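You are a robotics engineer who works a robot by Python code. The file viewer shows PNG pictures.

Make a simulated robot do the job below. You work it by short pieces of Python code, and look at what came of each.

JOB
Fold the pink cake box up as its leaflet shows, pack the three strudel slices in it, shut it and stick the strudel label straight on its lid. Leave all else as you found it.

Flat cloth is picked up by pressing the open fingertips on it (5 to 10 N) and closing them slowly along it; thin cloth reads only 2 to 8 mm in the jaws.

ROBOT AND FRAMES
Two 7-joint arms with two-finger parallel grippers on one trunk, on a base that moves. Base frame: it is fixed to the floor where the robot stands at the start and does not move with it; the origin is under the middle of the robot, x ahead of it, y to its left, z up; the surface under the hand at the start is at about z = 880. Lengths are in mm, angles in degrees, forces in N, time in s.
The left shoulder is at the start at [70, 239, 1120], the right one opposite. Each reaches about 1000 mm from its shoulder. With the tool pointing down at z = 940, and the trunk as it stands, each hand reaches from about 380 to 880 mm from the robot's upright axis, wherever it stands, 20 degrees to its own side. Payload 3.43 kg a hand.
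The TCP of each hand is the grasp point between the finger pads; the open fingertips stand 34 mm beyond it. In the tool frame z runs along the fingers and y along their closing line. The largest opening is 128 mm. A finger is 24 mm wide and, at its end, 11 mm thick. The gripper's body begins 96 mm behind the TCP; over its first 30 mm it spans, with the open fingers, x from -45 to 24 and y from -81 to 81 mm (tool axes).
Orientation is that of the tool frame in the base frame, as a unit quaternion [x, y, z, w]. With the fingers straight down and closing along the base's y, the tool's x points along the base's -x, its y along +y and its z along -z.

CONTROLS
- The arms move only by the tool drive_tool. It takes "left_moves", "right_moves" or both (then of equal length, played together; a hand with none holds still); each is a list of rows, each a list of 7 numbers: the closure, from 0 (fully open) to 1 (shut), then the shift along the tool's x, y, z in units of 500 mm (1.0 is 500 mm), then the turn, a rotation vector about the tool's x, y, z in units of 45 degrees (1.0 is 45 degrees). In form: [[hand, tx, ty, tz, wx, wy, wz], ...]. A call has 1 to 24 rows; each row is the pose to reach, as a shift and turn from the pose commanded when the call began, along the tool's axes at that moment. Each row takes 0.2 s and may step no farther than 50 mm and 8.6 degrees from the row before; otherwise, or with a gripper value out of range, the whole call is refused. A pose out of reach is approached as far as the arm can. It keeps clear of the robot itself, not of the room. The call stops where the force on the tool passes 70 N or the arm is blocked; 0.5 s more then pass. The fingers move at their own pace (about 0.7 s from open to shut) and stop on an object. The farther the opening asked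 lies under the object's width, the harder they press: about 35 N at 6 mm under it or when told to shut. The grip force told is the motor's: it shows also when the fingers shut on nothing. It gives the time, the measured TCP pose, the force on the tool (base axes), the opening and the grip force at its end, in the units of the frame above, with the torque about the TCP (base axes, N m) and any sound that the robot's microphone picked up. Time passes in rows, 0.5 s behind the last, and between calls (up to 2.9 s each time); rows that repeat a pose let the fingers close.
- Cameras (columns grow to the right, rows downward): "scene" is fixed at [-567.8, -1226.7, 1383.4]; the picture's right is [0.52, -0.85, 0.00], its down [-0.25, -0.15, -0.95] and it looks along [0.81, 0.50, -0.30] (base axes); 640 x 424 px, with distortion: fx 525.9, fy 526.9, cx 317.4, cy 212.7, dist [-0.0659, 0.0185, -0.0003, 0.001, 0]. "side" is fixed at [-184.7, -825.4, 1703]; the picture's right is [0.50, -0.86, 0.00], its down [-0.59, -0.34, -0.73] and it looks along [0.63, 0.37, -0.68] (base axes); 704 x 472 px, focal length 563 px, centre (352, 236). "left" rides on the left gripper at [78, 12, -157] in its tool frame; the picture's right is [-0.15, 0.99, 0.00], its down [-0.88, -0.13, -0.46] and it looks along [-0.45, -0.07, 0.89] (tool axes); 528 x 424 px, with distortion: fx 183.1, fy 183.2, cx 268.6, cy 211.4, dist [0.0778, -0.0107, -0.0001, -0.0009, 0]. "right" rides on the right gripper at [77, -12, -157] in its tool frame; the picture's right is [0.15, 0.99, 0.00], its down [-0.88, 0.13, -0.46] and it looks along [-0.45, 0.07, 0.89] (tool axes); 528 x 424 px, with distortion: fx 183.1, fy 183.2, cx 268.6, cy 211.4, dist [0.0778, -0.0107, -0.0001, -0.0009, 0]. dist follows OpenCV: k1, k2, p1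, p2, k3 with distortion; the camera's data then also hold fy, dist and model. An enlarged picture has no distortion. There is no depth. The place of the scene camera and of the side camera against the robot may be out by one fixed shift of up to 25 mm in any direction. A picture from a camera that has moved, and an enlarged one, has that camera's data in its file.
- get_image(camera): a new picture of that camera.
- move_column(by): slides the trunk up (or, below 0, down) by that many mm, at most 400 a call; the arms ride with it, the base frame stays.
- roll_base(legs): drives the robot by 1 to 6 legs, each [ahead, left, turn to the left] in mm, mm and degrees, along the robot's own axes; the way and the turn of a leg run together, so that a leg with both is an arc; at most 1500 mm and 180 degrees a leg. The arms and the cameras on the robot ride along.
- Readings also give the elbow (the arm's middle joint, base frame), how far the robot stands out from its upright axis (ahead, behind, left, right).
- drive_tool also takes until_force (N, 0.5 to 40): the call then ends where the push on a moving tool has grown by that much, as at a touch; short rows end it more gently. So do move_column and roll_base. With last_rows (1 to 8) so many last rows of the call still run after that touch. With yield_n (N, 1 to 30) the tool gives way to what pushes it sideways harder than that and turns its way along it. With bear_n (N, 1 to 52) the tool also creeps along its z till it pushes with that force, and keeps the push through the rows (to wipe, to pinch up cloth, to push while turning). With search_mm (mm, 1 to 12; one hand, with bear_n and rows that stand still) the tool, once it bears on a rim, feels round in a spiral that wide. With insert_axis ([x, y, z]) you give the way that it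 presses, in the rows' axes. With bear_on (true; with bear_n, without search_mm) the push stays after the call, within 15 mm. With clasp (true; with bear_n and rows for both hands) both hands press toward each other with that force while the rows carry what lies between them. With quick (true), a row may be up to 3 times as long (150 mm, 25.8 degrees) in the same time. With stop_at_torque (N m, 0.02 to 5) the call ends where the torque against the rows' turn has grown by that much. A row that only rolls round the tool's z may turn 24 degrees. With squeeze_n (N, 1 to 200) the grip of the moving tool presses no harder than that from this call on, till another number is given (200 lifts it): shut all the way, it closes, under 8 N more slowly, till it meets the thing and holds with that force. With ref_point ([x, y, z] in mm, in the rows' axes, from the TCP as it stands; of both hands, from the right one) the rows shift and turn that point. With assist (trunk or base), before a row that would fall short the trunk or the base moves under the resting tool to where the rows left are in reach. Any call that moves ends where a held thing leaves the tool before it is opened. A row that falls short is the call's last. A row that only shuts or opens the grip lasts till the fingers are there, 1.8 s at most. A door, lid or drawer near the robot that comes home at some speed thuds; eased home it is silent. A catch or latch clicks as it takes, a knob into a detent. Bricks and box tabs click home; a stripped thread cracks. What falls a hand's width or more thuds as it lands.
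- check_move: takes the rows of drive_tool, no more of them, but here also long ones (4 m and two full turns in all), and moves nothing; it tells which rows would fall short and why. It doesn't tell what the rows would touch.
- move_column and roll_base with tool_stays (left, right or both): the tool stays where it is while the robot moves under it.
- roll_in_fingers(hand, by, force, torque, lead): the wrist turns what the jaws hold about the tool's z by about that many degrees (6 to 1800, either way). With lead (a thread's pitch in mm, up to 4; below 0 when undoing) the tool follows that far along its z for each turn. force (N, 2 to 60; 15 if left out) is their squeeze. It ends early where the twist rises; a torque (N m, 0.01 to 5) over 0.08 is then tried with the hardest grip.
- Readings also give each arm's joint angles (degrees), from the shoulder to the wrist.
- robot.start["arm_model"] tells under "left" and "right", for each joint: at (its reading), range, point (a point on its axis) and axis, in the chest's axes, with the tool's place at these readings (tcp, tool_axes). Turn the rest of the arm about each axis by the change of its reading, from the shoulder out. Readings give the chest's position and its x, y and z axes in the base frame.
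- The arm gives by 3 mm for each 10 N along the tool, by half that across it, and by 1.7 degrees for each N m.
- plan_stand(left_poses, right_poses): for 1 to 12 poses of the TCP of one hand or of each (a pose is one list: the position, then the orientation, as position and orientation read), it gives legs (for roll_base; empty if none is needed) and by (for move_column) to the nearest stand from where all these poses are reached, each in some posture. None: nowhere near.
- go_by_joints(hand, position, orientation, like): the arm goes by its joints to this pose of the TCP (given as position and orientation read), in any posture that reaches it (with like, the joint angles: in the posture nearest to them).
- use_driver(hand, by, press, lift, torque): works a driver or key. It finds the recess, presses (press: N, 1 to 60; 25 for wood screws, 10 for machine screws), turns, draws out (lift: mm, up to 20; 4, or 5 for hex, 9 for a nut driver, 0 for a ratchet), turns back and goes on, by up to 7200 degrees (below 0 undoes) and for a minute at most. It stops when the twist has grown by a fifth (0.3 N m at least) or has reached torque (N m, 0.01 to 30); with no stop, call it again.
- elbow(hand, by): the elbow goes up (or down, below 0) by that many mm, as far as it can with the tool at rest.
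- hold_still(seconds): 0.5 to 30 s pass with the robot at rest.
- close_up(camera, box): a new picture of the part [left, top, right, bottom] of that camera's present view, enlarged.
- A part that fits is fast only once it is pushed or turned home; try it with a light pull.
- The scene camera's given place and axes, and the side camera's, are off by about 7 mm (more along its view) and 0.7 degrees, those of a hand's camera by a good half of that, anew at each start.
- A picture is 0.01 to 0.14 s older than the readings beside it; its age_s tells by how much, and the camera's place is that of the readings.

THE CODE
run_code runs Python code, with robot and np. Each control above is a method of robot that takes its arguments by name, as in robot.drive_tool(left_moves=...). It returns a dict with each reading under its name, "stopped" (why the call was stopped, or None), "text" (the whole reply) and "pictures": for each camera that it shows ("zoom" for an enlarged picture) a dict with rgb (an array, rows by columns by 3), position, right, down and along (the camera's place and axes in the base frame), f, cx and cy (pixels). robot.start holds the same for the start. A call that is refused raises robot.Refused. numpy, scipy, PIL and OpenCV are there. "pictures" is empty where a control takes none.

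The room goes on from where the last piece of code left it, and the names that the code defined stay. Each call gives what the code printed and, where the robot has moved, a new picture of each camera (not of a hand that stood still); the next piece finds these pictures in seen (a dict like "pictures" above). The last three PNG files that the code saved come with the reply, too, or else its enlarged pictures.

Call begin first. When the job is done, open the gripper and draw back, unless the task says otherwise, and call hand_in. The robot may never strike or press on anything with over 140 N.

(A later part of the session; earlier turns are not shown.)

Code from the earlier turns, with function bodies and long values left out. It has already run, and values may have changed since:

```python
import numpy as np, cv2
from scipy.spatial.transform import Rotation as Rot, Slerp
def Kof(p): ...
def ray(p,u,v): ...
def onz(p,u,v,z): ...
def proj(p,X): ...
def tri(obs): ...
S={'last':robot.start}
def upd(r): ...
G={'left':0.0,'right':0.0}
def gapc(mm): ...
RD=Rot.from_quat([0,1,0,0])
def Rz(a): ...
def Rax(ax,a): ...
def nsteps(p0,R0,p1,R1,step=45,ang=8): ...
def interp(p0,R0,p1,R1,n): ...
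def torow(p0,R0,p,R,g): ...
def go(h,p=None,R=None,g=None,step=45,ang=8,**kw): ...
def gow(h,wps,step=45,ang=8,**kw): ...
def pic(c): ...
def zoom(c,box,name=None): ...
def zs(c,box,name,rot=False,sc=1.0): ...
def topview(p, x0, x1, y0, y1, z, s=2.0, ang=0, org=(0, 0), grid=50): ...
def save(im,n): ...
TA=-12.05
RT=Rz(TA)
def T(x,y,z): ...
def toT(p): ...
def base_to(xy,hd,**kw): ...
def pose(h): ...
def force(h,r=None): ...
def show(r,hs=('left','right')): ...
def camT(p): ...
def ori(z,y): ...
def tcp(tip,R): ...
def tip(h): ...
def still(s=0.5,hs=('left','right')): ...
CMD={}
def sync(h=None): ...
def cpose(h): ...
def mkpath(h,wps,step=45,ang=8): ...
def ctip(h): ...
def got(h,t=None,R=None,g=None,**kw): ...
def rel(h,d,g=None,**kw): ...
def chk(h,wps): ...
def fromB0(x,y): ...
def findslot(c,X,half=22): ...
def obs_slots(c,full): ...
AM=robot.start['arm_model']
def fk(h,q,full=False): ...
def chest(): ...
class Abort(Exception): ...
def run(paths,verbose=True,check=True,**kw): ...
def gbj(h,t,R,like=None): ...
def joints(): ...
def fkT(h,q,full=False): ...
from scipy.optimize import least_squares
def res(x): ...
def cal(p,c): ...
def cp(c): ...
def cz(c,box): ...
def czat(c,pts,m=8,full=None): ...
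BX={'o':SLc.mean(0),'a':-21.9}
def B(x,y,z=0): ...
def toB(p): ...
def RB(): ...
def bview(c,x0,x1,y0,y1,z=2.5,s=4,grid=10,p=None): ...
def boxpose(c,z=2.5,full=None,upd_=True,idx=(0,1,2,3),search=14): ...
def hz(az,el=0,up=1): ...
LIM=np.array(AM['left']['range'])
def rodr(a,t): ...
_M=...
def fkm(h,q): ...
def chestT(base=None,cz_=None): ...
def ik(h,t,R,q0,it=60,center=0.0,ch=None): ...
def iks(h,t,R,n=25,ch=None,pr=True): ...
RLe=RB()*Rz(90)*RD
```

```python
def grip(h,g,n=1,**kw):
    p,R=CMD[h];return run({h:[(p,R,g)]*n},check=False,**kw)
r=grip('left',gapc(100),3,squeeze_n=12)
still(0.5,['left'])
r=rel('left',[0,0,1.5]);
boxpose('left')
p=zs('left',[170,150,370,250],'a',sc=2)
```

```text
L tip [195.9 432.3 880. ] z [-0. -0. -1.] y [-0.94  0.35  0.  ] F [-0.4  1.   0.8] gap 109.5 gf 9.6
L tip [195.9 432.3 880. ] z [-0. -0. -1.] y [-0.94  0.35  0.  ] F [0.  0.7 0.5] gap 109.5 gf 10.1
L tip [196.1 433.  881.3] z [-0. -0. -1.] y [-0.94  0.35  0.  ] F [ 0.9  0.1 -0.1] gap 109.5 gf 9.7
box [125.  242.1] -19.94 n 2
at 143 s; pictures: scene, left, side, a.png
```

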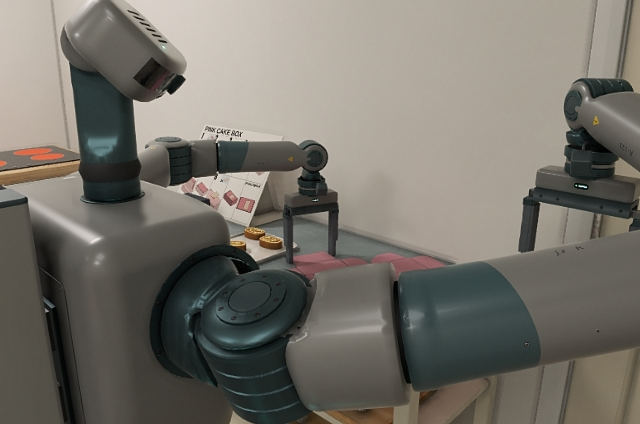

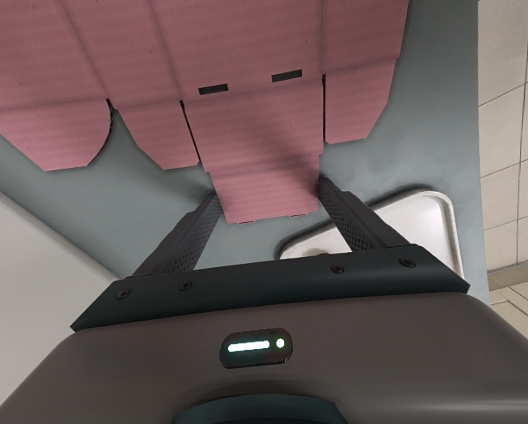

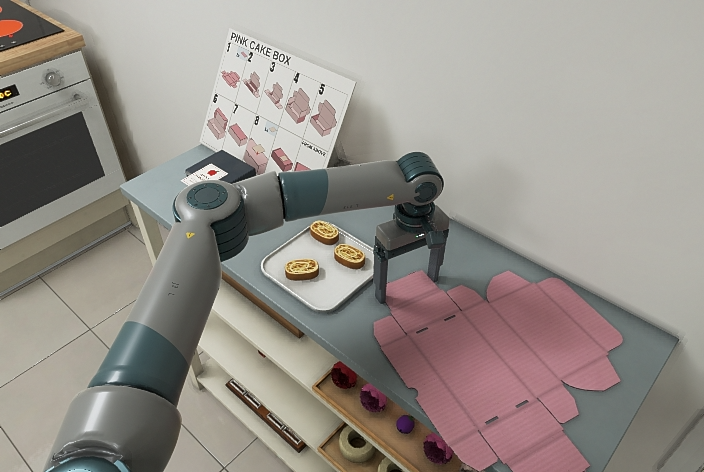

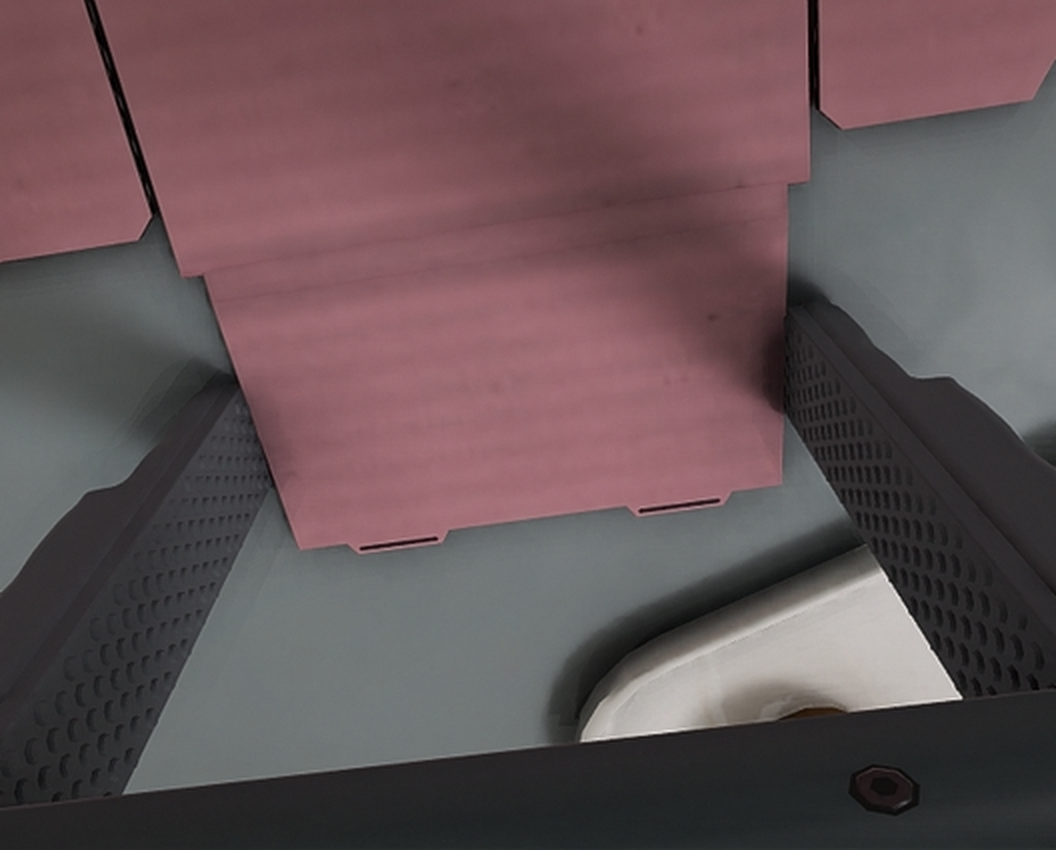

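```python
def carry(h,o,a,dz=0,**kw):
    # move the gripped box from its present pose BX to (o,a)
    p,R=CMD[h];pb=Rz(-BX['a']).apply(p-np.r_[BX['o'],0]);Rb=Rz(-BX['a'])*R
    o0,a0=BX['o'].copy(),BX['a'];o=np.array(o,float)
    n=int(max(2,np.ceil(np.linalg.norm(o-o0)/12),np.ceil(abs(a-a0)/2)));path=[]
    for t in np.arange(1,n+1)/n:
        aa=a0+(a-a0)*t;path.append((np.r_[o0+(o-o0)*t,dz*t]+Rz(aa).apply(pb),Rz(aa)*Rb,G[h]))
    r=run({h:path},**kw);BX['o']=o;BX['a']=a;return r
carry('left',[100,170],-10)
if boxpose('left') is not None:
    carry('left',[62,55],0);boxpose('left')
save(np.zeros((8,8,3),np.uint8),'a')
```

```text
L tip [138.  370.6 881. ] z [ 0.  0. -1.] y [-0.98  0.18  0.  ] F [ 1.  -0.2 -0.4] gap 109.5 gf 9.4
box [101.2 170.2] -10.26 n 2
L tip [ 62.7 257.  882.8] z [ 0.   -0.01 -1.  ] y [-1.    0.01 -0.  ] F [-0.3  1.  -0.1] gap 109.5 gf 10.0
box [61.4 52.6] -0.14 n 2
at 148 s; pictures: scene, left, side, a.png
```

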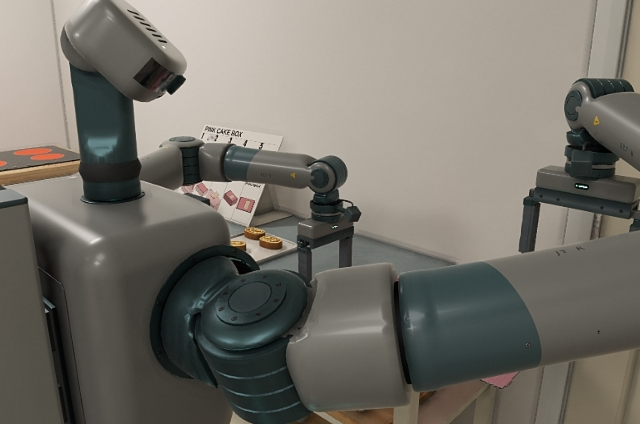

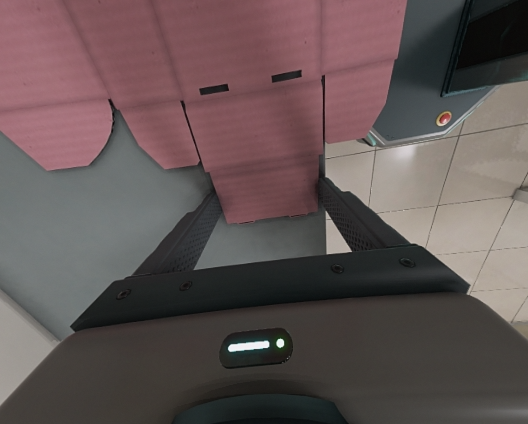

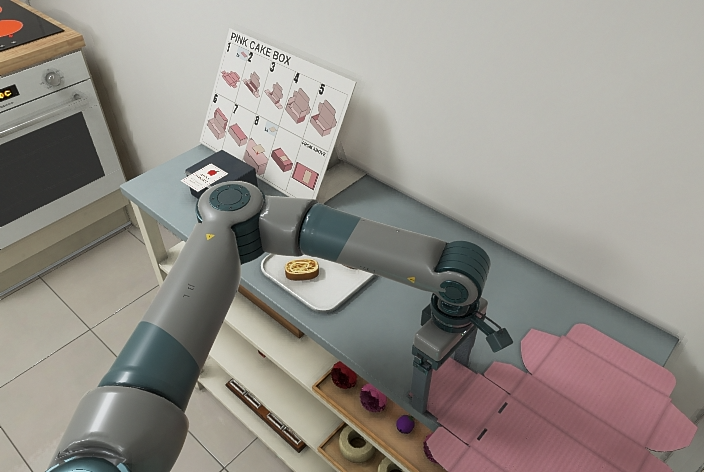

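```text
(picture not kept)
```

```python
rel('left',[0,0,-1.5]);grip('left',0.0,2);rel('left',[0,0,100])
# box model: name -> (parent, hinge point, hinge axis, outline)  all in flat coordinates; positive angle folds up/in
PAN={'floor':(None,None,None,[(-58.8,-108.5),(58.8,-108.5),(58.8,108.5),(-58.8,108.5)]),
 'F':('floor',(-58.8,0),(0,1),[(-58.8,-105.5),(-117.5,-105.5),(-117.5,-10),(-107,0),(-117.5,10),(-117.5,105.5),(-58.8,105.5)]),
 'K':('floor',(58.8,0),(0,-1),[(58.8,-105.5),(117.5,-105.5),(117.5,105.5),(58.8,105.5)]),
 'lid':('K',(117.5,0),(0,-1),[(117.5,-97.3),(232,-97.3),(232,97.3),(117.5,97.3)]),
 'tuck':('lid',(232,0),(0,-1),[(232,-92.5),(265,-92.5),(279,-86.5),(285.3,-72),(285.3,72),(279,86.5),(265,92.5),(232,92.5)])}
for s,n in((1,'L'),(-1,'R')):
    for sx,w in((-1,'F'),(1,'K')):
        PAN['e'+w+n]=(w,(0,s*105.5),(s,0),[(sx*x,s*y) for x,y in[(62,105.5),(62,155.5),(66,159.5),(100,159.5),(113.3,135),(115.5,105.5)]])
    PAN['E'+n]=('floor',(0,s*108.5),(s,0),[(-60.3,s*108.5),(-60.3,s*168),(60.3,s*168),(60.3,s*108.5)])
    PAN['S'+n]=('E'+n,(0,s*168),(s,0),[(-56.5,s*168),(-56.5,s*174.8),(56.5,s*174.8),(56.5,s*168)])
    PAN['I'+n]=('S'+n,(0,s*174.8),(s,0),[(x,s*y) for x,y in[(-56.5,174.8),(-53.5,231.5),(-42,231.5),(-40,234.5),(-22,234.5),(-20,231.5),(20,231.5),(22,234.5),(40,234.5),(42,231.5),(53.5,231.5),(56.5,174.8)]])
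    PAN['d'+n]=('lid',(0,s*97.3),(s,0),[(x,s*y) for x,y in[(120.5,97.3),(121.5,105),(125.5,113),(132,121.5),(141,130),(168,147),(207.5,147),(225.5,97.3)]])
ANG={k:0.0 for k in PAN}
def ptf(name,ang):
    par,hp,ax,_=PAN[name]
    if par is None: return np.eye(3),np.zeros(3)
    R,t=ptf(par,ang);Ri=rodr(np.array([*ax,0.]),np.radians(ang[name]));p=np.array([*hp,1.25])
    return R@Ri,R@(p-Ri@p)+t
def ppt(name,x,y,z=1.25,ang=None,world=True):
    R,t=ptf(name,ang or ANG);v=R@np.array([x,y,z])+t
    return B(*v) if world else v
def outline(name,ang=None,z=1.25): return np.array([ppt(name,x,y,z,ang) for x,y in PAN[name][3]])
def overlay(p,ang=None,sc=2,names=None,z=1.25):
    im=cv2.resize(p['rgb'],None,fx=sc,fy=sc,interpolation=cv2.INTER_CUBIC)
    for n in names or PAN:
        o=outline(n,ang,z);pts=np.concatenate([np.linspace(o[i],o[(i+1)%len(o)],6) for i in range(len(o))])
        if ((pts-p['position'])@p['along']).min()<15: continue
        uv=(proj(p,pts)+0.5)*sc-0.5
        cv2.polylines(im,[np.round(uv*8).astype(np.int32)],True,(0,255,0),1,cv2.LINE_AA,3)
    return im
def tilt(az,el,roll=0):
    # fingers point along azimuth az, el below level; roll 0: camera underneath / on the near side
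    return Rz(az)*Rax([0,1,0],-(90-el))*RD*Rz(roll)
r=upd(robot.move_column(by=100));r=base_to(T(-620,60,0),TA);sync()
print(chestT())
for t,R in [(B(-99,-45,-25),tilt(30,45)),(B(-30,-45,35),tilt(30,45))]: iks('right',t,R)
iks('left',B(12,45,2),RD);joints()
```

```text
L tip [ 63.7 256.4 880.3] z [-0. -0. -1.] y [-1.    0.01  0.  ] F [ 0.  -0.2  0.8] gap 109.5 gf 9.5
L tip [ 62.3 257.5 881. ] z [-0. -0. -1.] y [-1.    0.01  0.  ] F [-0.4  0.3  0.6] gap 127.4 gf 0.0
L tip [ 61.  256.9 979.8] z [-0. -0. -1.] y [-1.    0.01  0.  ] F [-0.6 -0.5 -0.6] gap 127.4 gf 0.1
[-373.2, -740.5, -12.6] None T [-618.71   59.75    0.  ]
(array([-616.37,   57.9 , 1241.5 ]), Rotation.from_matrix(array([[ 1., -0.,  0.],
                            [ 0.,  1., -0.],
                            [-0.,  0.,  1.]])))
   [ 30.  30. -52. 127.  20. -79.  35.] margin 17 elb [-338. -372.  922.] wr [-203.  -88. 1046.]
   [  58.   39.  -87.  127. -160.   68. -115.] margin 4 elb [-248. -423. 1057.] wr [-203.  -88. 1046.]
   [ 47.  32. -57. 120.  32. -77.  39.] margin 24 elb [-262. -380.  995.] wr [-134.  -88. 1106.]
   [  72.   38.  -91.  120. -147.   62. -116.] margin 17 elb [-208. -417. 1134.] wr [-134.  -88. 1106.]
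   [  87.   13. -100.   71.  -89.   79. -121.] margin 36 elb [-126.  363. 1214.] wr [  73.   98. 1152.]
   [ 83.  13. -93.  71.  85. -84.  59.] margin 31 elb [-129.  366. 1191.] wr [  74.   98. 1152.]
   [  68.   10.  -64.   71.   62. -102.   53.] margin 13 elb [-149.  346. 1097.] wr [  73.   97. 1152.]
left [102.1, 35.5, -89.6, 104.8, -78.6, 94.4, -20.8] elbow [-192.  520. 1318.]
right [110.9, 54.1, -89.9, 101.2, -74.5, 103.9, -131.0] elbow [-292. -508. 1339.]
at 154 s; pictures: scene, right, left, side
```

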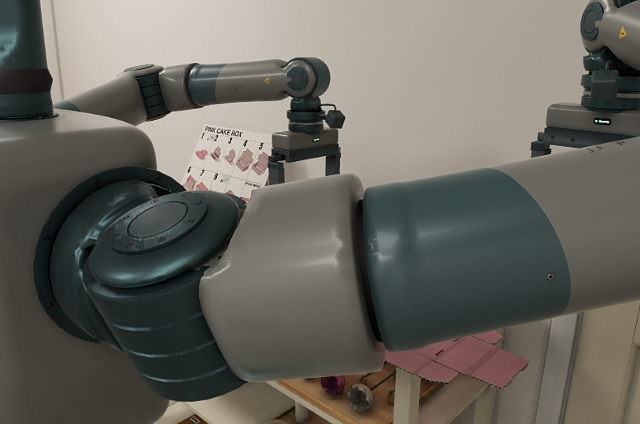

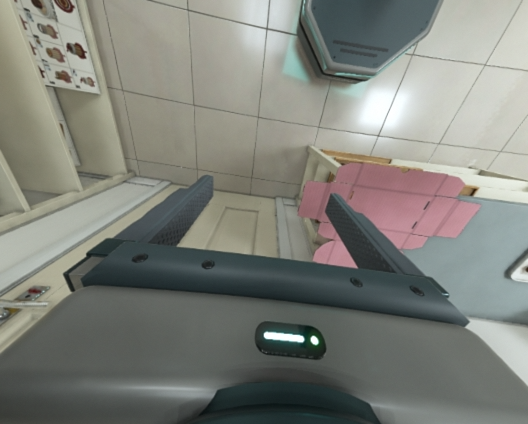

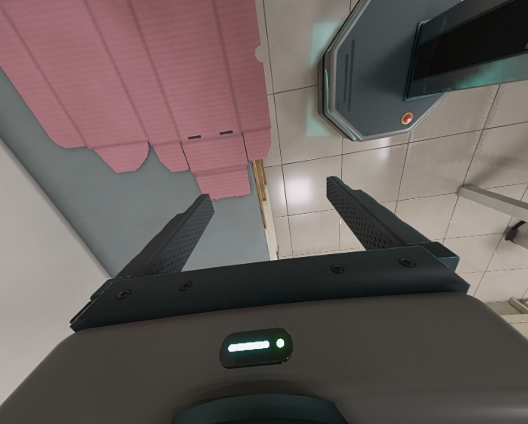

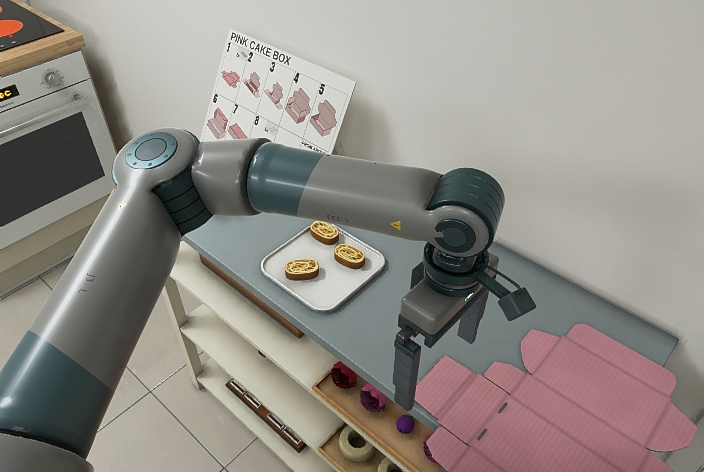

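```python
got('left',B(12,50,60),RD,gapc(60))
boxpose('left')
got('left',B(12,50,8),RB()*RD)
r=rel('left',[0,0,-12],step=3,until_force=3)
zc=tip('left')[2];print('contact',zc)
rel('left',[0,0,-6.5]);
for az,el in((55,35),(60,30),(45,30)):
    R=tilt(az,el);print(az,el)
    chk('right',[(B(-150,-200,100),R),(B(-160,-60,0),R),(B(-140,-30,-50),R),(B(-99,-20,-50),R),(B(-95,-20,10),R),(B(-30,-20,35),R)])
    iks('right',B(-99,-20,-50),R)
```

```text
L tip [ 73.5 102.4 939.9] z [ 0. -0. -1.] y [ 0.  1. -0.] F [0.3 0.3 0.8] gap 81.1 gf 0.1
box [61.8 52.1] -0.16 n 3
L tip [ 74.1 101.6 886.1] z [-0. -0. -1.] y [ 0.  1. -0.] F [ 0.4  0.4 -0.8] gap 60.4 gf 0.0
L tip [ 74.9 103.  883.8] z [-0. -0. -1.] y [ 0.  1. -0.] F [-0.  -1.2  0.7] gap 60.3 gf 0.0
STOPPED stopped in row 4 (left hand): the force on the tool changed by as much as was asked; the commanded pose now lies on the row's line, as far along as the tool got
contact 883.800272254558
L tip [ 74.8 103.1 883.7] z [ 0.  0. -1.] y [0. 1. 0.] F [ 1.5  1.1 11. ] gap 60.3 gf 0.0
55 35
every row is in reach
   [ 40.  43. -68. 116.  38. -39.  18.] margin 28 elb [-325. -446.  992.] wr [-164. -149.  985.]
   [ 23.  33. -43. 116.  45. -52.  -4.] margin 28 elb [-385. -394.  910.] wr [-164. -149.  985.]
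   [  10.   10.  -14.  116. -137.   75.  150.] margin 22 elb [-449. -245.  830.] wr [-164. -149.  985.]
   [  52.   45.  -84.  116. -150.   32. -147.] margin 14 elb [-292. -457. 1042.] wr [-164. -149.  985.]
60 30
right hand would fall short: row 1 (row 1: joint 3, 7 at its end (1 is at the shoulder); short by 6.0 mm and 3.0 degrees; another posture of the arm reaches the last pose; with assist the robot looks for a place from which the rows are in reach)
   [ 50.  46. -83. 113.  37. -22.  22.] margin 31 elb [-302. -465. 1040.] wr [-154. -170.  965.]
   [ 29.  40. -53. 113.  54. -37.  -8.] margin 31 elb [-366. -433.  949.] wr [-154. -170.  965.]
   [ 13.  22. -23. 113.  55. -60. -30.] margin 31 elb [-434. -326.  856.] wr [-154. -170.  965.]
   [  10.   16.  -17.  113. -126.   67.  145.] margin 27 elb [-446. -287.  840.] wr [-154. -170.  965.]
45 30
every row is in reach
   [ 33.  41. -65. 120.  16. -41.  36.] margin 24 elb [-354. -436.  960.] wr [-203. -133.  965.]
   [ 15.  29. -38. 120.  29. -50.   5.] margin 24 elb [-429. -368.  876.] wr [-203. -133.  965.]
   [   2.   -1.   -7.  120. -146.   72.  146.] margin 18 elb [-504. -167.  815.] wr [-203. -133.  965.]
   [  77.   38. -124.  120.  160.   42.  -79.] margin 4 elb [-209. -420. 1144.] wr [-203. -133.  965.]
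at 162 s; pictures: scene, left, side, 309_zoom.png, 310_zoom.png, 311_zoom.png
```

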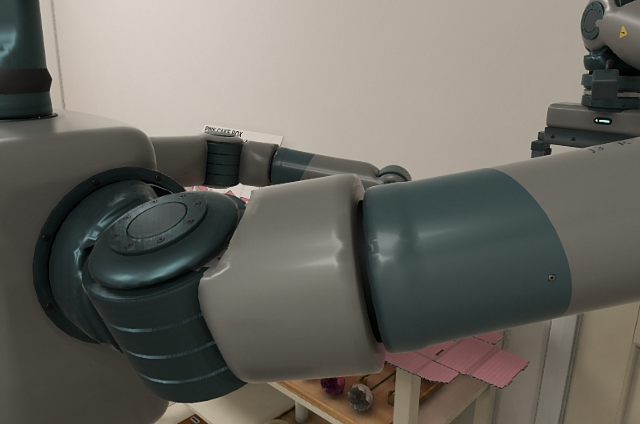

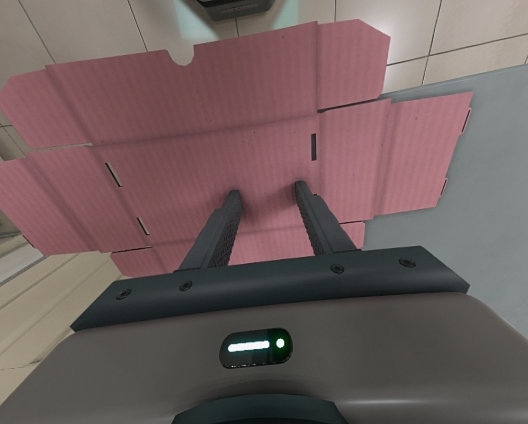

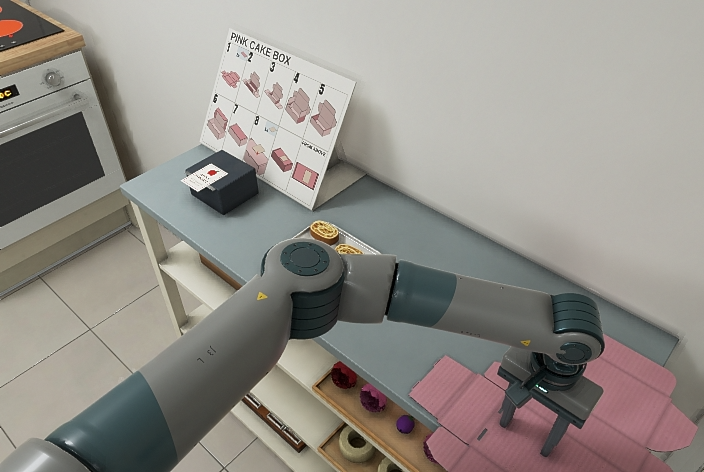

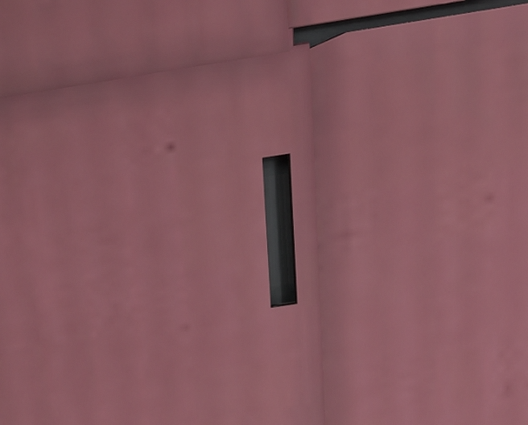

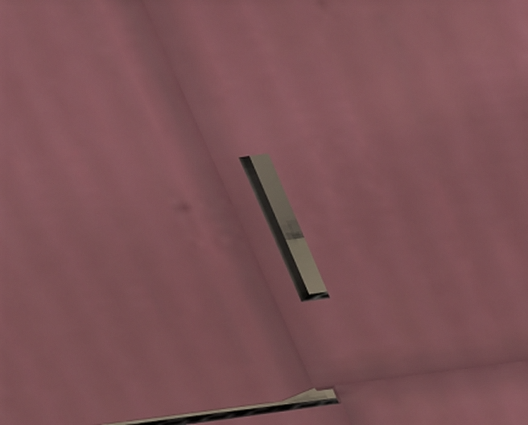

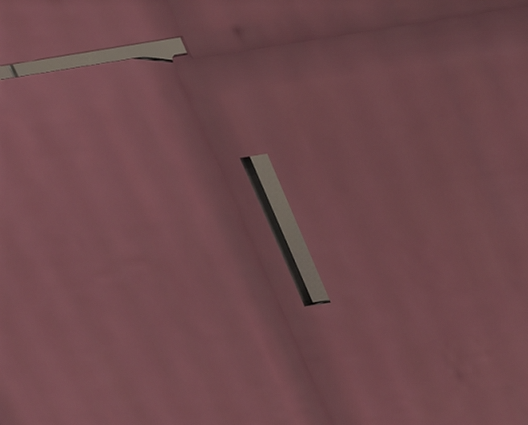

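```python
rel('left',[0,0,-5])
RF=tilt(50,32)
got('right',B(-100,-250,130),RF,1.0)
joints()
got('right',B(-160,-70,30),RF)
joints()
```

```text
L tip [ 74.8 103.1 883.6] z [ 0.  0. -1.] y [0. 1. 0.] F [-1.5  1.1 21.7] gap 60.3 gf 0.0
R tip [ -40.6 -197.1 1010.8] z [ 0.55  0.65 -0.53] y [-0.76  0.65 -0.01] F [ 0.7 -0.3  0.2] gap 0.0 gf 27.1
left [83.9, 14.1, -93.3, 72.0, -94.2, 83.5, -121.8] elbow [-130.  372. 1192.]
right [124.2, 71.7, -147.2, 125.7, -103.3, 6.1, -172.9] elbow [-410. -583. 1303.]
R tip [-99.3 -16.1 908.9] z [ 0.54  0.65 -0.52] y [-0.77  0.64  0.  ] F [-1.   0.6  0.3] gap 0.0 gf 27.4
left [83.9, 14.0, -93.3, 72.0, -94.3, 83.5, -121.7] elbow [-131.  370. 1194.]
right [56.6, 56.1, -88.2, 136.0, -164.8, 39.5, -126.9] elbow [-328. -516. 1095.]
at 169 s; pictures: scene, right, side
```

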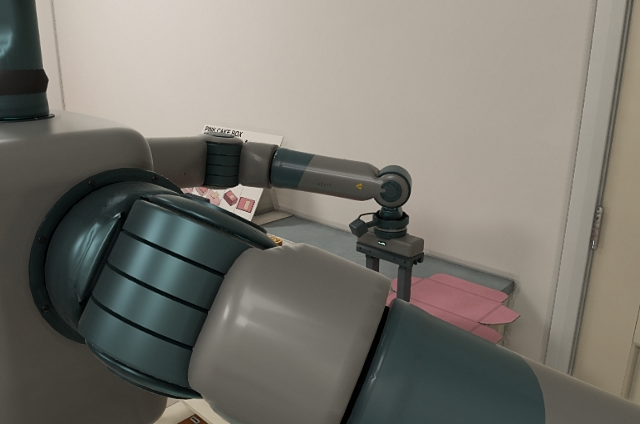

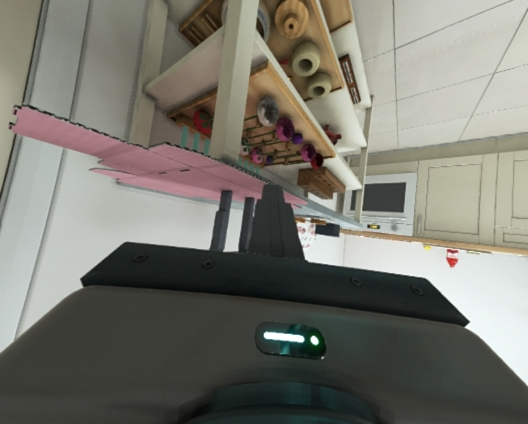

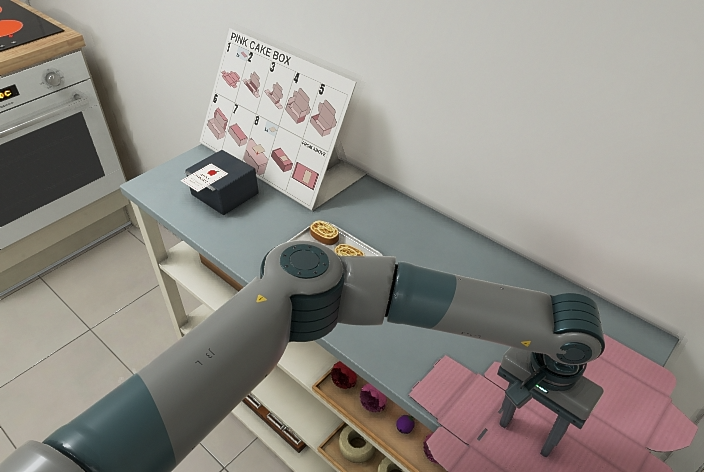

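```python
got('right',B(-150,-230,130),RF)
joints()
o=iks('right',B(-150,-230,130),RF)
q=np.array(S['last']['right_joint angles']);like=q.copy();like[4]+=180;like[5]*=-1;like[6]+=180
q2,e,_=ik('right',B(-150,-230,130),RF,[50,60,-80,130,30,-20,20]);print(q2,e)
gbj('right',B(-150,-230,130),RF,like=q2)
got('right',B(-160,-70,30),RF);joints()
```

```text
R tip [ -87.7 -177.  1010.2] z [ 0.54  0.65 -0.53] y [-0.77  0.64  0.  ] F [ 0.3 -0.3 -0.9] gap 0.0 gf 26.9
left [83.8, 14.0, -93.4, 71.9, -94.3, 83.4, -121.9] elbow [-131.  370. 1194.]
right [74.5, 81.6, -90.2, 134.2, -110.6, 22.6, -170.7] elbow [-458. -598. 1216.]
   [-48. 109.  22. 134.  18.  -7.  65.] margin 10 elb [-420. -582. 1321.] wr [-236. -353. 1153.]
   [ 12.  65. -13. 134.  76. -48.  -5.] margin 10 elb [-483. -568. 1068.] wr [-236. -353. 1153.]
   [ 35.  79. -46. 134.  74. -31.   3.] margin 10 elb [-471. -596. 1167.] wr [-236. -353. 1153.]
   [   9.   46.    4.  134. -105.   71.  169.] margin 3 elb [-473. -492.  957.] wr [-236. -353. 1153.]
[ 68.52  81.33 -83.85 133.68  70.41 -23.6    7.99] 0.0005009499015166931
R tip [ -89.1 -178.  1008.6] z [ 0.55  0.65 -0.53] y [-0.76  0.65  0.  ] F [-0.4 -0.4  0.3] gap 0.0 gf 26.8
[68.2, 81.6, -83.2, 134.3, 69.6, -24.1, 8.9]
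R tip [-98.7 -15.1 911.6] z [ 0.55  0.65 -0.53] y [-0.77  0.64 -0.  ] F [ 0.4  0.2 -0.2] gap 0.0 gf 26.9
left [83.8, 14.0, -93.4, 72.0, -94.3, 83.4, -121.8] elbow [-133.  370. 1196.]
right [46.1, 55.1, -74.9, 136.1, 22.5, -42.5, 42.3] elbow [-349. -513. 1058.]
at 178 s; pictures: scene, side
```

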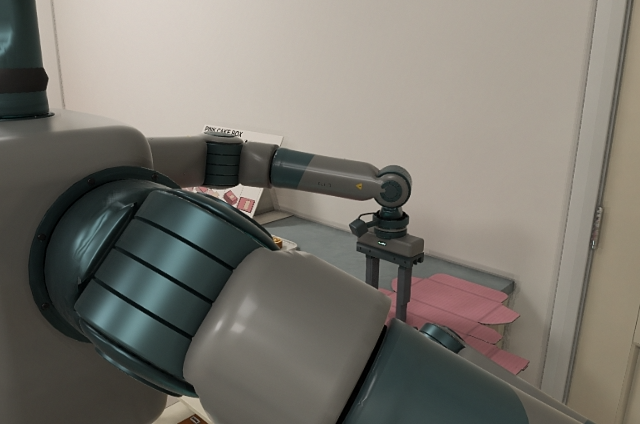

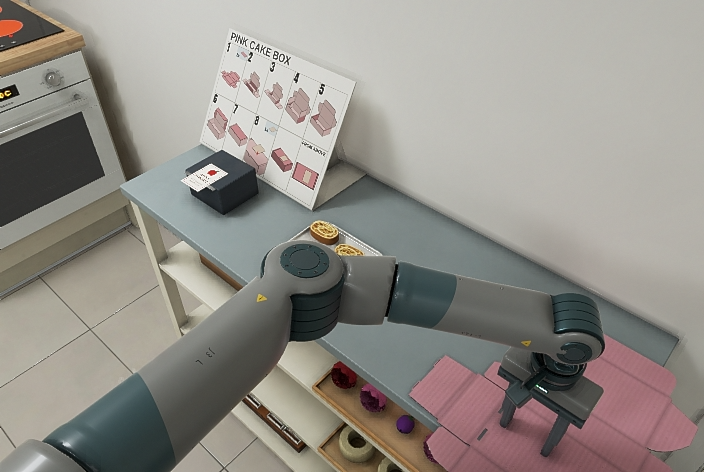

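```python
p=cz('right',[220,170,330,265]);P_,R_=pose('right')
# view of plane x_tool=+12
def planeview(p,o,eu,ev,u0,u1,v0,v1,s=5,grid=10):
    us=np.arange(u0,u1,1/s);vs=np.arange(v1,v0,-1/s);U,V=np.meshgrid(us,vs)
    W=(np.array(o)+U[...,None]*np.array(eu)+V[...,None]*np.array(ev)).reshape(-1,3)
    D=W-p['position'];a=(D@p['right'])/(D@p['along']);b=(D@p['down'])/(D@p['along'])
    if 'dist' in p:
        k1,k2,p1,p2,k3=p['dist'];r2=a*a+b*b;k=1+k1*r2+k2*r2*r2+k3*r2**3;a,b=a*k+2*p1*a*b+p2*(r2+2*a*a),b*k+p1*(r2+2*b*b)+2*p2*a*b
    im=cv2.remap(p['rgb'],(p['f']*a+p['cx']).reshape(U.shape).astype(np.float32),(p.get('fy',p['f'])*b+p['cy']).reshape(U.shape).astype(np.float32),cv2.INTER_CUBIC)
    if grid:
        ov=im.copy()
        for g in np.arange(np.ceil(v0/grid)*grid,v1,grid):
            r=int(round((v1-g)*s));cv2.line(ov,(0,r),(im.shape[1],r),(0,255,255),1)
            for x in(im,ov): cv2.putText(x,str(int(g)),(2,r-2),0,0.4,(255,255,0),1)
        for g in np.arange(np.ceil(u0/grid)*grid,u1,grid):
            c=int(round((g-u0)*s));cv2.line(ov,(c,0),(c,im.shape[0]),(0,255,255),1)
            for x in(im,ov): cv2.putText(x,str(int(g)),(c+2,12),0,0.4,(255,255,0),1)
        im=cv2.addWeighted(im,0.75,ov,0.25,0)
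    return im
im=planeview(p,P_+R_.apply([12,0,0]),R_.apply([0,1,0]),R_.apply([0,0,1]),-40,40,-100,50)
save(np.clip(im.astype(float)*1.8,0,255).astype(np.uint8),'a')
p=zs('side',[480,280,630,465],'b',sc=1.5)
```

```text
at 178 s; pictures: a.png, b.png
```

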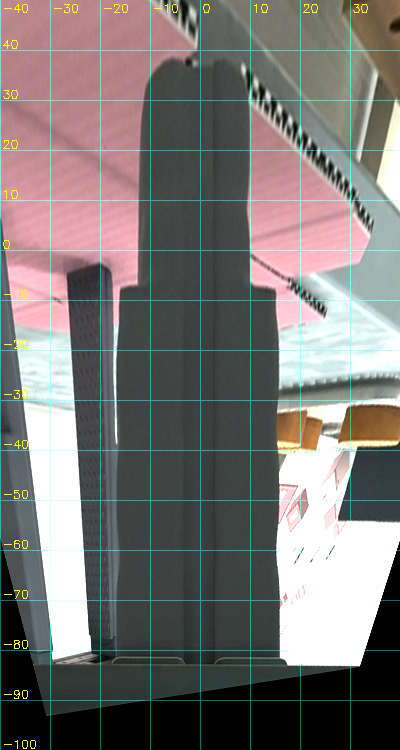

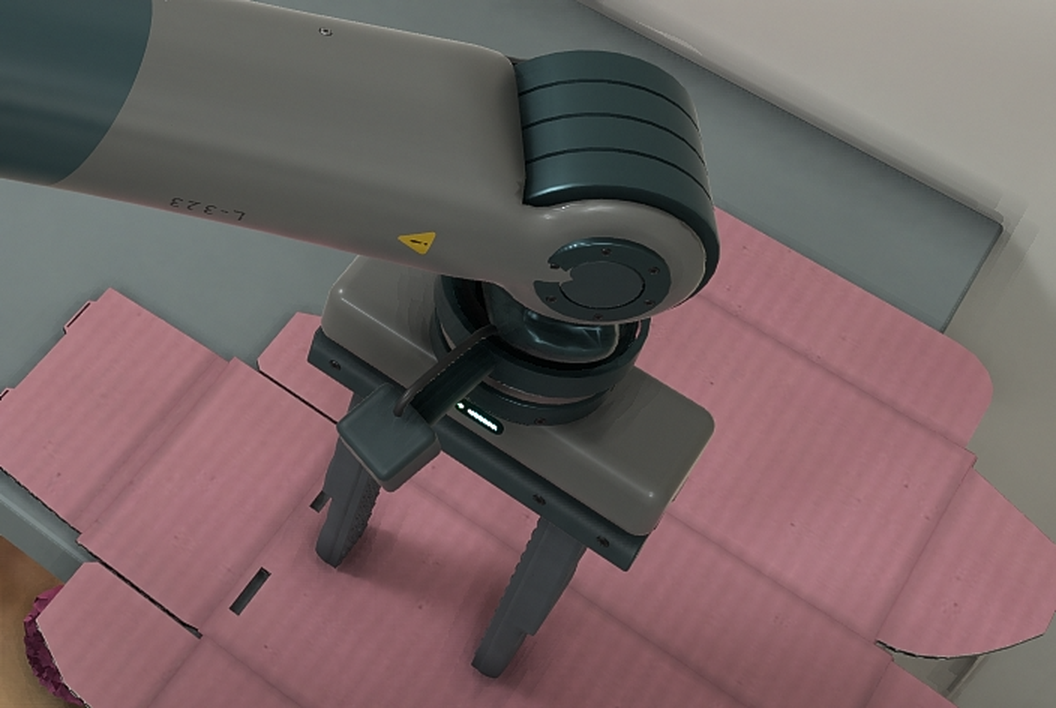

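```python
def boxpts(x,y,z,d=4):
    ax=[np.linspace(a,b,max(2,int(np.ceil(abs(b-a)/d))+1)) for a,b in(x,y,z)]
    g=np.stack(np.meshgrid(*ax,indexing='ij'),-1);m=np.zeros(g.shape[:3],bool)
    m[[0,-1]]=True;m[:,[0,-1]]=True;m[:,:,[0,-1]]=True;return g[m]
_GP={}
def gparts(gap,h='right'):
    key=(round(gap),h)
    if key not in _GP:
        d={}
        for s,n in((1,'f+'),(-1,'f-')):
            a=boxpts((-11.5,11.5),(0,11),(-10,34),2.3);k=(a[:,1]>5)&(a[:,2]>28)
            v=a[k][:,1:]-[5,28];nr=np.maximum(np.linalg.norm(v,axis=1)/6,1);a[k,1:]=v/nr[:,None]+[5,28]
            a=np.r_[a,boxpts((-12,12),(0,16),(-96,-10),3)];a[:,1]=s*(a[:,1]+gap/2);d[n]=a
        d['body']=np.r_[boxpts((-45,24),(-81,81),(-126,-96),5),boxpts((-45,30),(-81,81),(-165,-126),7)]
        th=np.linspace(0,2*np.pi,36);d['wrist']=np.array([[48*np.cos(t),48*np.sin(t),z] for t in th for z in np.arange(-285,-160,10)])
        cy=12 if h=='left' else -12;d['cam']=boxpts((58,112),(cy-22,cy+22),(-200,-148),7)
        _GP[key]=d
    return _GP[key]
def gworld(t,R,gap,h='right',parts=None):
    P=tcp(t,R);return {k:R.apply(v)+P for k,v in gparts(gap,h).items() if parts is None or k in parts}
def poly_sd(q,poly):
    poly=np.array(poly,float);a=poly;b=np.roll(poly,-1,0);e=b-a
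    w=q[:,None,:]-a[None];t=np.clip((w*e).sum(2)/(e*e).sum(1),0,1);d=np.linalg.norm(w-t[...,None]*e,axis=2).min(1)
    c=((a[:,1]>q[:,None,1])!=(b[:,1]>q[:,None,1]))&(q[:,None,0]<(e[:,0]*(q[:,None,1]-a[:,1])/(e[:,1]+1e-12)+a[:,0]))
    return np.where(c.sum(1)%2==1,-d,d)
def pdist(pts,name,ang=None):
    R,t=ptf(name,ang or ANG);q=(toB(pts)-t)@R;dz=np.abs(q[:,2]-1.25)-1.25
    pl=np.array(PAN[name][3]);lo=pl.min(0)-60;hi=pl.max(0)+60
    k=(dz<60)&(q[:,0]>lo[0])&(q[:,0]<hi[0])&(q[:,1]>lo[1])&(q[:,1]<hi[1])
    if not k.any(): return 60.
    sd=poly_sd(q[k,:2],pl);return float(min(60,np.hypot(np.maximum(sd,0),np.maximum(dz[k],0)).min()))
def envdist(pts):
    dx=np.maximum(np.maximum(-2-pts[:,0],pts[:,0]-430),0);dy=np.maximum(-11.5-pts[:,1],0);dz=np.maximum(np.maximum(pts[:,2]-880.4,840-pts[:,2]),0)
    tb=np.sqrt(dx**2+dy**2+dz**2)
    inside=(tb==0);tb=np.where(inside,pts[:,2]-880.4,tb)
    return float(tb.min()),float(430-pts[:,0].max())
def clear(t,R,gap,h='right',ang=None,thr=8,other=None):
    g=gworld(t,R,gap,h);out=[]
    for k,v in g.items():
        for n in PAN:
            d=pdist(v,n,ang)
            if d<thr: out.append(f'{k}/{n}:{d:.1f}')
        tb,wl=envdist(v)
        if tb<thr: out.append(f'{k}/table:{tb:.1f}')
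        if wl<25: out.append(f'{k}/wall:{wl:.0f}')
    if other is not None:
        from scipy.spatial import cKDTree
        o=np.concatenate(list(gworld(*other).values()));d=cKDTree(o).query(np.concatenate(list(g.values())))[0].min()
        if d<40: out.append(f'hands:{d:.0f}')
    return ' '.join(out)
def cur(h): return (ctip(h),CMD[h][1],128*(1-G[h]),h)
def A_(**k): a=dict(ANG);a.update(k);return a
def push_tip(name,x,y,ang,R,gap=0,side=-1,parts=('f+','f-'),zmin=20,h='right'):
    # fingertip place so that the finger's end touches the panel's outer (side=-1) or inner (+1) face near flat point (x,y)
    Rm,t=ptf(name,ang);n=RB().apply(Rm@np.array([0,0,1.]))*side
    X=ppt(name,x,y,1.25+1.25*side,ang)
    v=np.concatenate([gparts(gap,h)[k] for k in parts]);v=v[v[:,2]>=zmin];w=R.apply(v-[0,0,34]);s=w@n
    c=w[s<s.min()+0.8].mean(0);c=c+n*(s.min()-c@n)
    return X-c
for th in(0,20,40,60,80,90,110,130):
    a=A_(F=th);t=push_tip('F',-102,-20,a,RF);print(th,np.round(toB(t),1),clear(t,RF,0,'right',a,other=cur('left')))
```

```text
0 [-98.7 -16.1 -16.7] f+/F:0.0 f-/F:0.0
20 [-105.   -10.    -1.9] f+/F:0.0 f-/F:0.0
40 [-100.4  -11.9   13.4] f+/F:5.0 f-/F:0.0
60 [-91.  -14.8  25.5] f+/F:6.3 f-/F:0.0
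80 [-77.7 -17.1  32.5] f+/F:6.4 f-/F:0.0
90 [-70.2 -16.8  33.7] f+/F:6.2 f-/F:0.0
110 [-52.  -13.2  40.5] f+/F:5.5 f-/F:0.0
130 [-34.4  -9.1  43.8] f+/F:4.1 f-/F:0.0 hands:30
at 178 s; pictures: none, as the robot has not moved
```

```python
def tpath(h,tips,R=None,g=None,step=10,ang=6):
    # tips: list of tip or (tip,R) or (tip,R,g)
    w=[]
    for t in tips:
        if isinstance(t,tuple): R=t[1];g=t[2] if len(t)>2 else g;t=t[0]
        R=CMD[h][1] if R is None else R
        w.append((tcp(t,R),R,g))
    return mkpath(h,w,step,ang)
def gt(h,tips,R=None,g=None,step=10,ang=6,**kw): return run({h:tpath(h,tips,R,g,step,ang)},**kw)
gt('right',[B(-155,-65,-42),B(-101,-32,-42)],RF,step=25)
print(clear(ctip('right'),RF,0))
for ths in([0,10,20,30],[40,50,60],[70,80,90]):
    gt('right',[push_tip('F',-102,-35,A_(F=th),RF) for th in ths],RF,step=6)
    r=upd(robot.hold_still(seconds=0.5));print(force('right'),force('left'))
p=cp('left');save(overlay(p,A_(F=90)),'a')
gt('right',[B(-150,-60,40)],RF,step=10)
still(1.0)
p=cp('left');save(overlay(p,A_(F=60)),'b')
```

```text
R tip [-39.9  21.4 838.8] z [ 0.55  0.65 -0.53] y [-0.77  0.64 -0.  ] F [-2.4 -0.9 -0.9] gap 0.0 gf 26.9
f-/F:0.6
R tip [-40.8  28.1 885.3] z [ 0.54  0.65 -0.53] y [-0.77  0.64  0.  ] F [-0.2 -1.4 -6.1] gap 0.0 gf 27.4
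[ 0.52 -0.5  -4.9 ] [-2.08  1.6  21.5 ]
R tip [-29.   24.6 903.9] z [ 0.54  0.65 -0.54] y [-0.77  0.64  0.  ] F [-1.   2.9 -8.2] gap 0.0 gf 27.0
[-1.81  3.19 -8.1 ] [ 1.98 -1.11 22.7 ]
R tip [-10.9  20.3 913.5] z [ 0.54  0.65 -0.54] y [-0.77  0.64  0.  ] F [-3.9  2.  -5.6] gap 0.0 gf 26.8
[-4.57  0.35 -5.4 ] [ 1.35 -2.47 20.2 ]
R tip [-87.9  -7.8 920.9] z [ 0.55  0.65 -0.53] y [-0.77  0.64 -0.  ] F [0.5 0.4 0.5] gap 0.0 gf 27.4
L tip [ 77.3 102.4 883.7] z [ 0. -0. -1.] y [-0.01  1.   -0.  ] F [ 2.2 -1.4 20.3] gap 60.3 gf 0.2
R tip [-88.   -7.7 920.7] z [ 0.54  0.65 -0.53] y [-0.77  0.64 -0.  ] F [-0.4  0.9  0.5] gap 0.0 gf 26.9
at 190 s; pictures: scene, right, side, a.png, b.png
```

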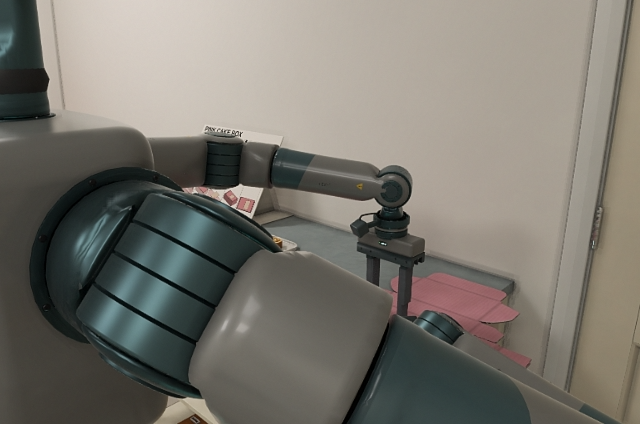

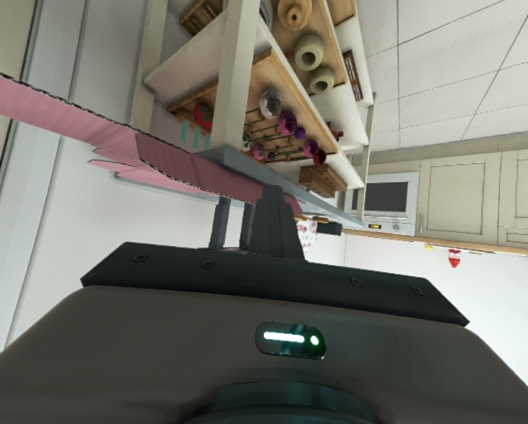

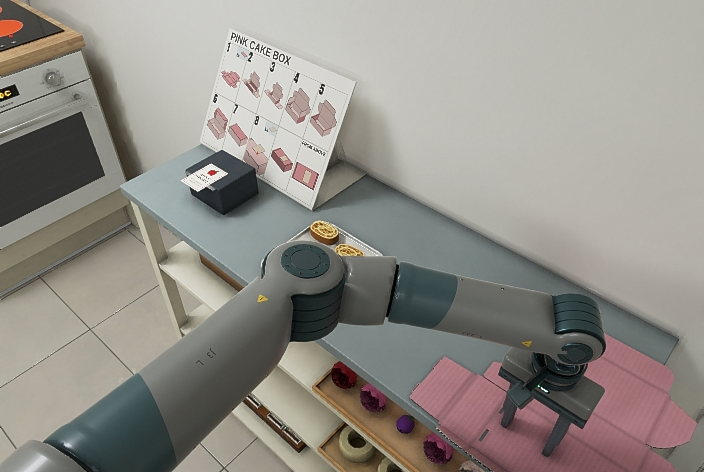

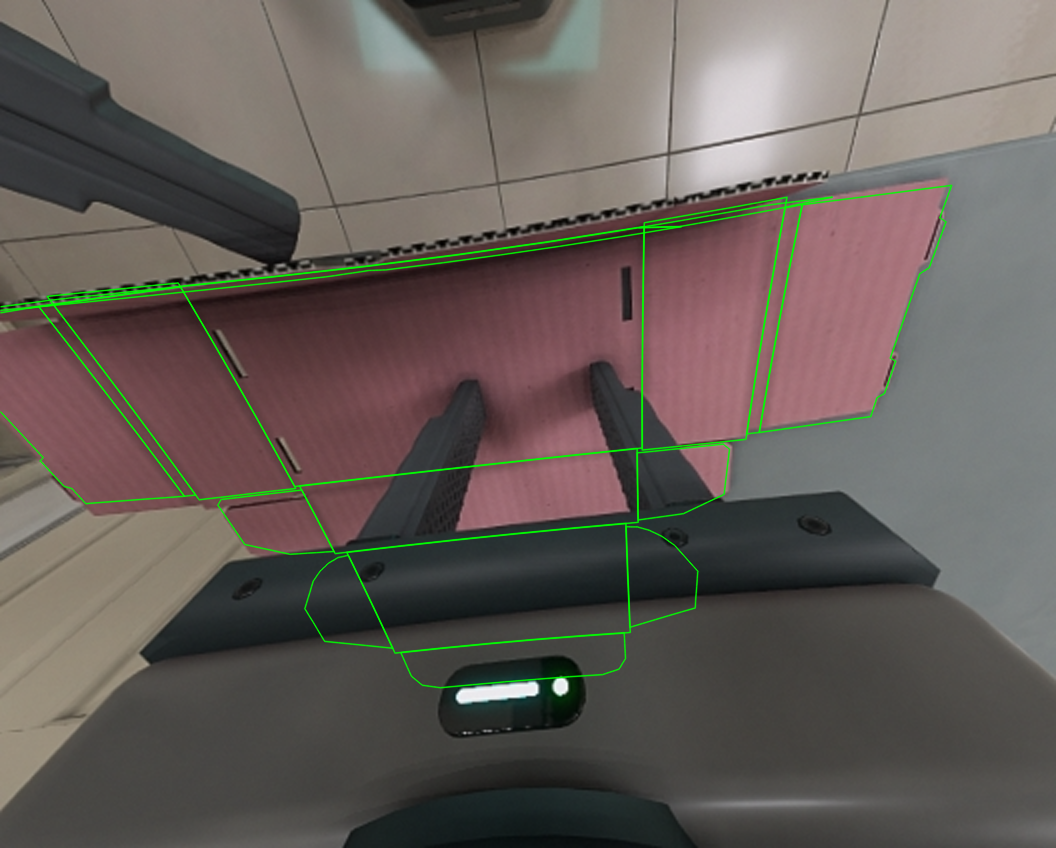

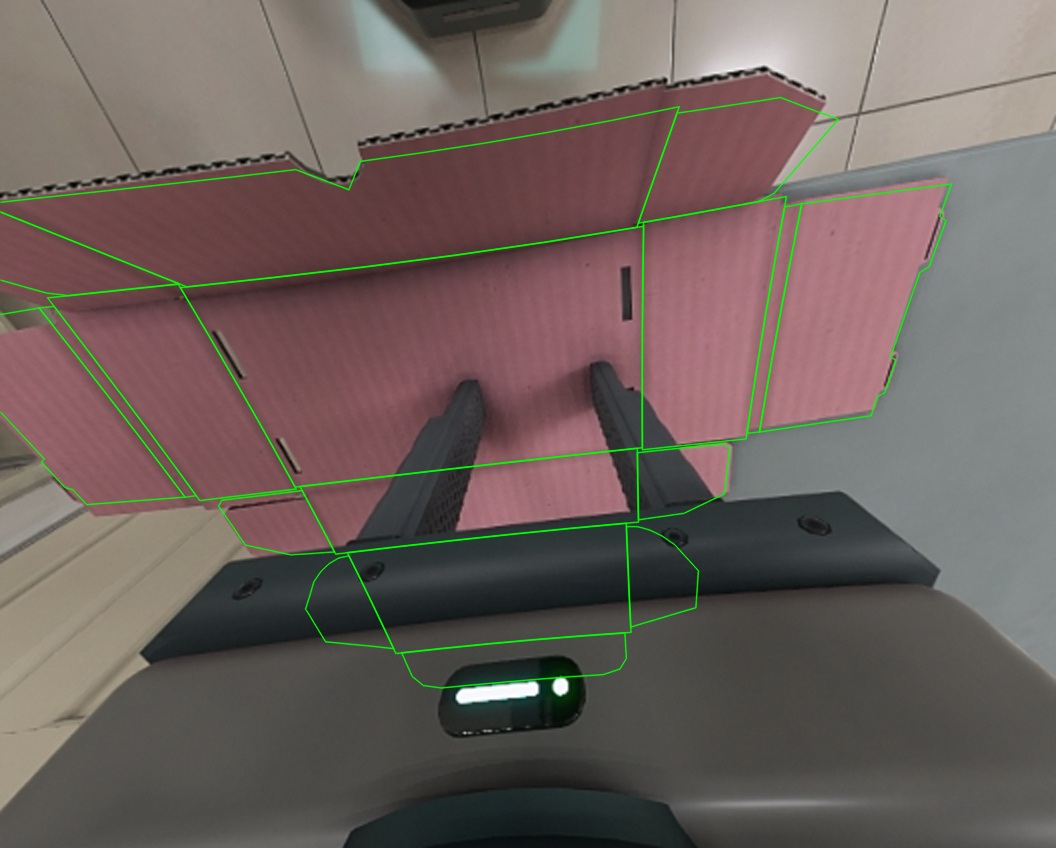

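```python
boxpose('left')
def fitpts(obs,free,box=False,ang=None,pr=True):
    # obs: (picture, panel, (x,y,z) flat, (u,v)); free: names of angles
    ang=dict(ang or ANG);o0,a0=BX['o'].copy(),BX['a']
    def f(x):
        a=dict(ang);a.update(zip(free,x))
        if box: BX['o']=o0+x[len(free):len(free)+2];BX['a']=a0+x[-1]
        return np.concatenate([(proj(p,ppt(n,*X,a))[0]-uv)*np.linalg.norm(ppt(n,*X,a)-p['position'])/p['f'] for p,n,X,uv in obs])
    s=least_squares(f,[ang[k] for k in free]+([0,0,0] if box else []));f(s.x)
    if pr: print(dict(zip(free,np.round(s.x[:len(free)],1).tolist())),'res mm',np.round(s.fun,1),BX if box else '')
    return dict(zip(free,s.x))
def edgefit(p,name,e0,e1,ang=None,rng=25,z=1.25):
    # find the hinge angle at which the dark corrugated edge e0-e1 (flat coords) is darkest / least pink
    ang=dict(ang or ANG);im=p['rgb'].astype(np.float32);pk=(im[...,0]-im[...,1])/(im.sum(2)/3+20)
    g=cv2.cvtColor(p['rgb'],cv2.COLOR_RGB2GRAY).astype(np.float32);out=[]
    for th in np.arange(ang[name]-rng,ang[name]+rng,0.25):
        a=dict(ang);a[name]=th;uv=proj(p,np.linspace(ppt(name,*e0,z,a),ppt(name,*e1,z,a),200)).astype(np.float32)
        v=cv2.remap(g,uv[None,:,0],uv[None,:,1],cv2.INTER_LINEAR)[0];out.append((th,np.abs(np.diff(v)).mean()))
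    out=np.array(out);s=np.convolve(out[:,1],np.ones(7)/7,'same');i=s.argmax();return out[i,0],round(float(s[i]/np.median(s)),1)
ANG['F']=55
for k in range(2):
    p=czat('left',[ppt('F',x,y) for x in(-60,-117) for y in(0,110)],m=30)
    print(S['last']['time'],edgefit(p,'F',(-117.5,15),(-117.5,100)))
    if k==0: still(20,[])
ANG['F']=edgefit(p,'F',(-117.5,15),(-117.5,100))[0]
save(overlay(p),'a')
```

```text
box [64.6 51.9] 1.37 n 3
189.9 (np.float64(51.25), 18.5)
209.9 (np.float64(49.0), 19.0)
at 210 s; pictures: scene, side, a.png
```

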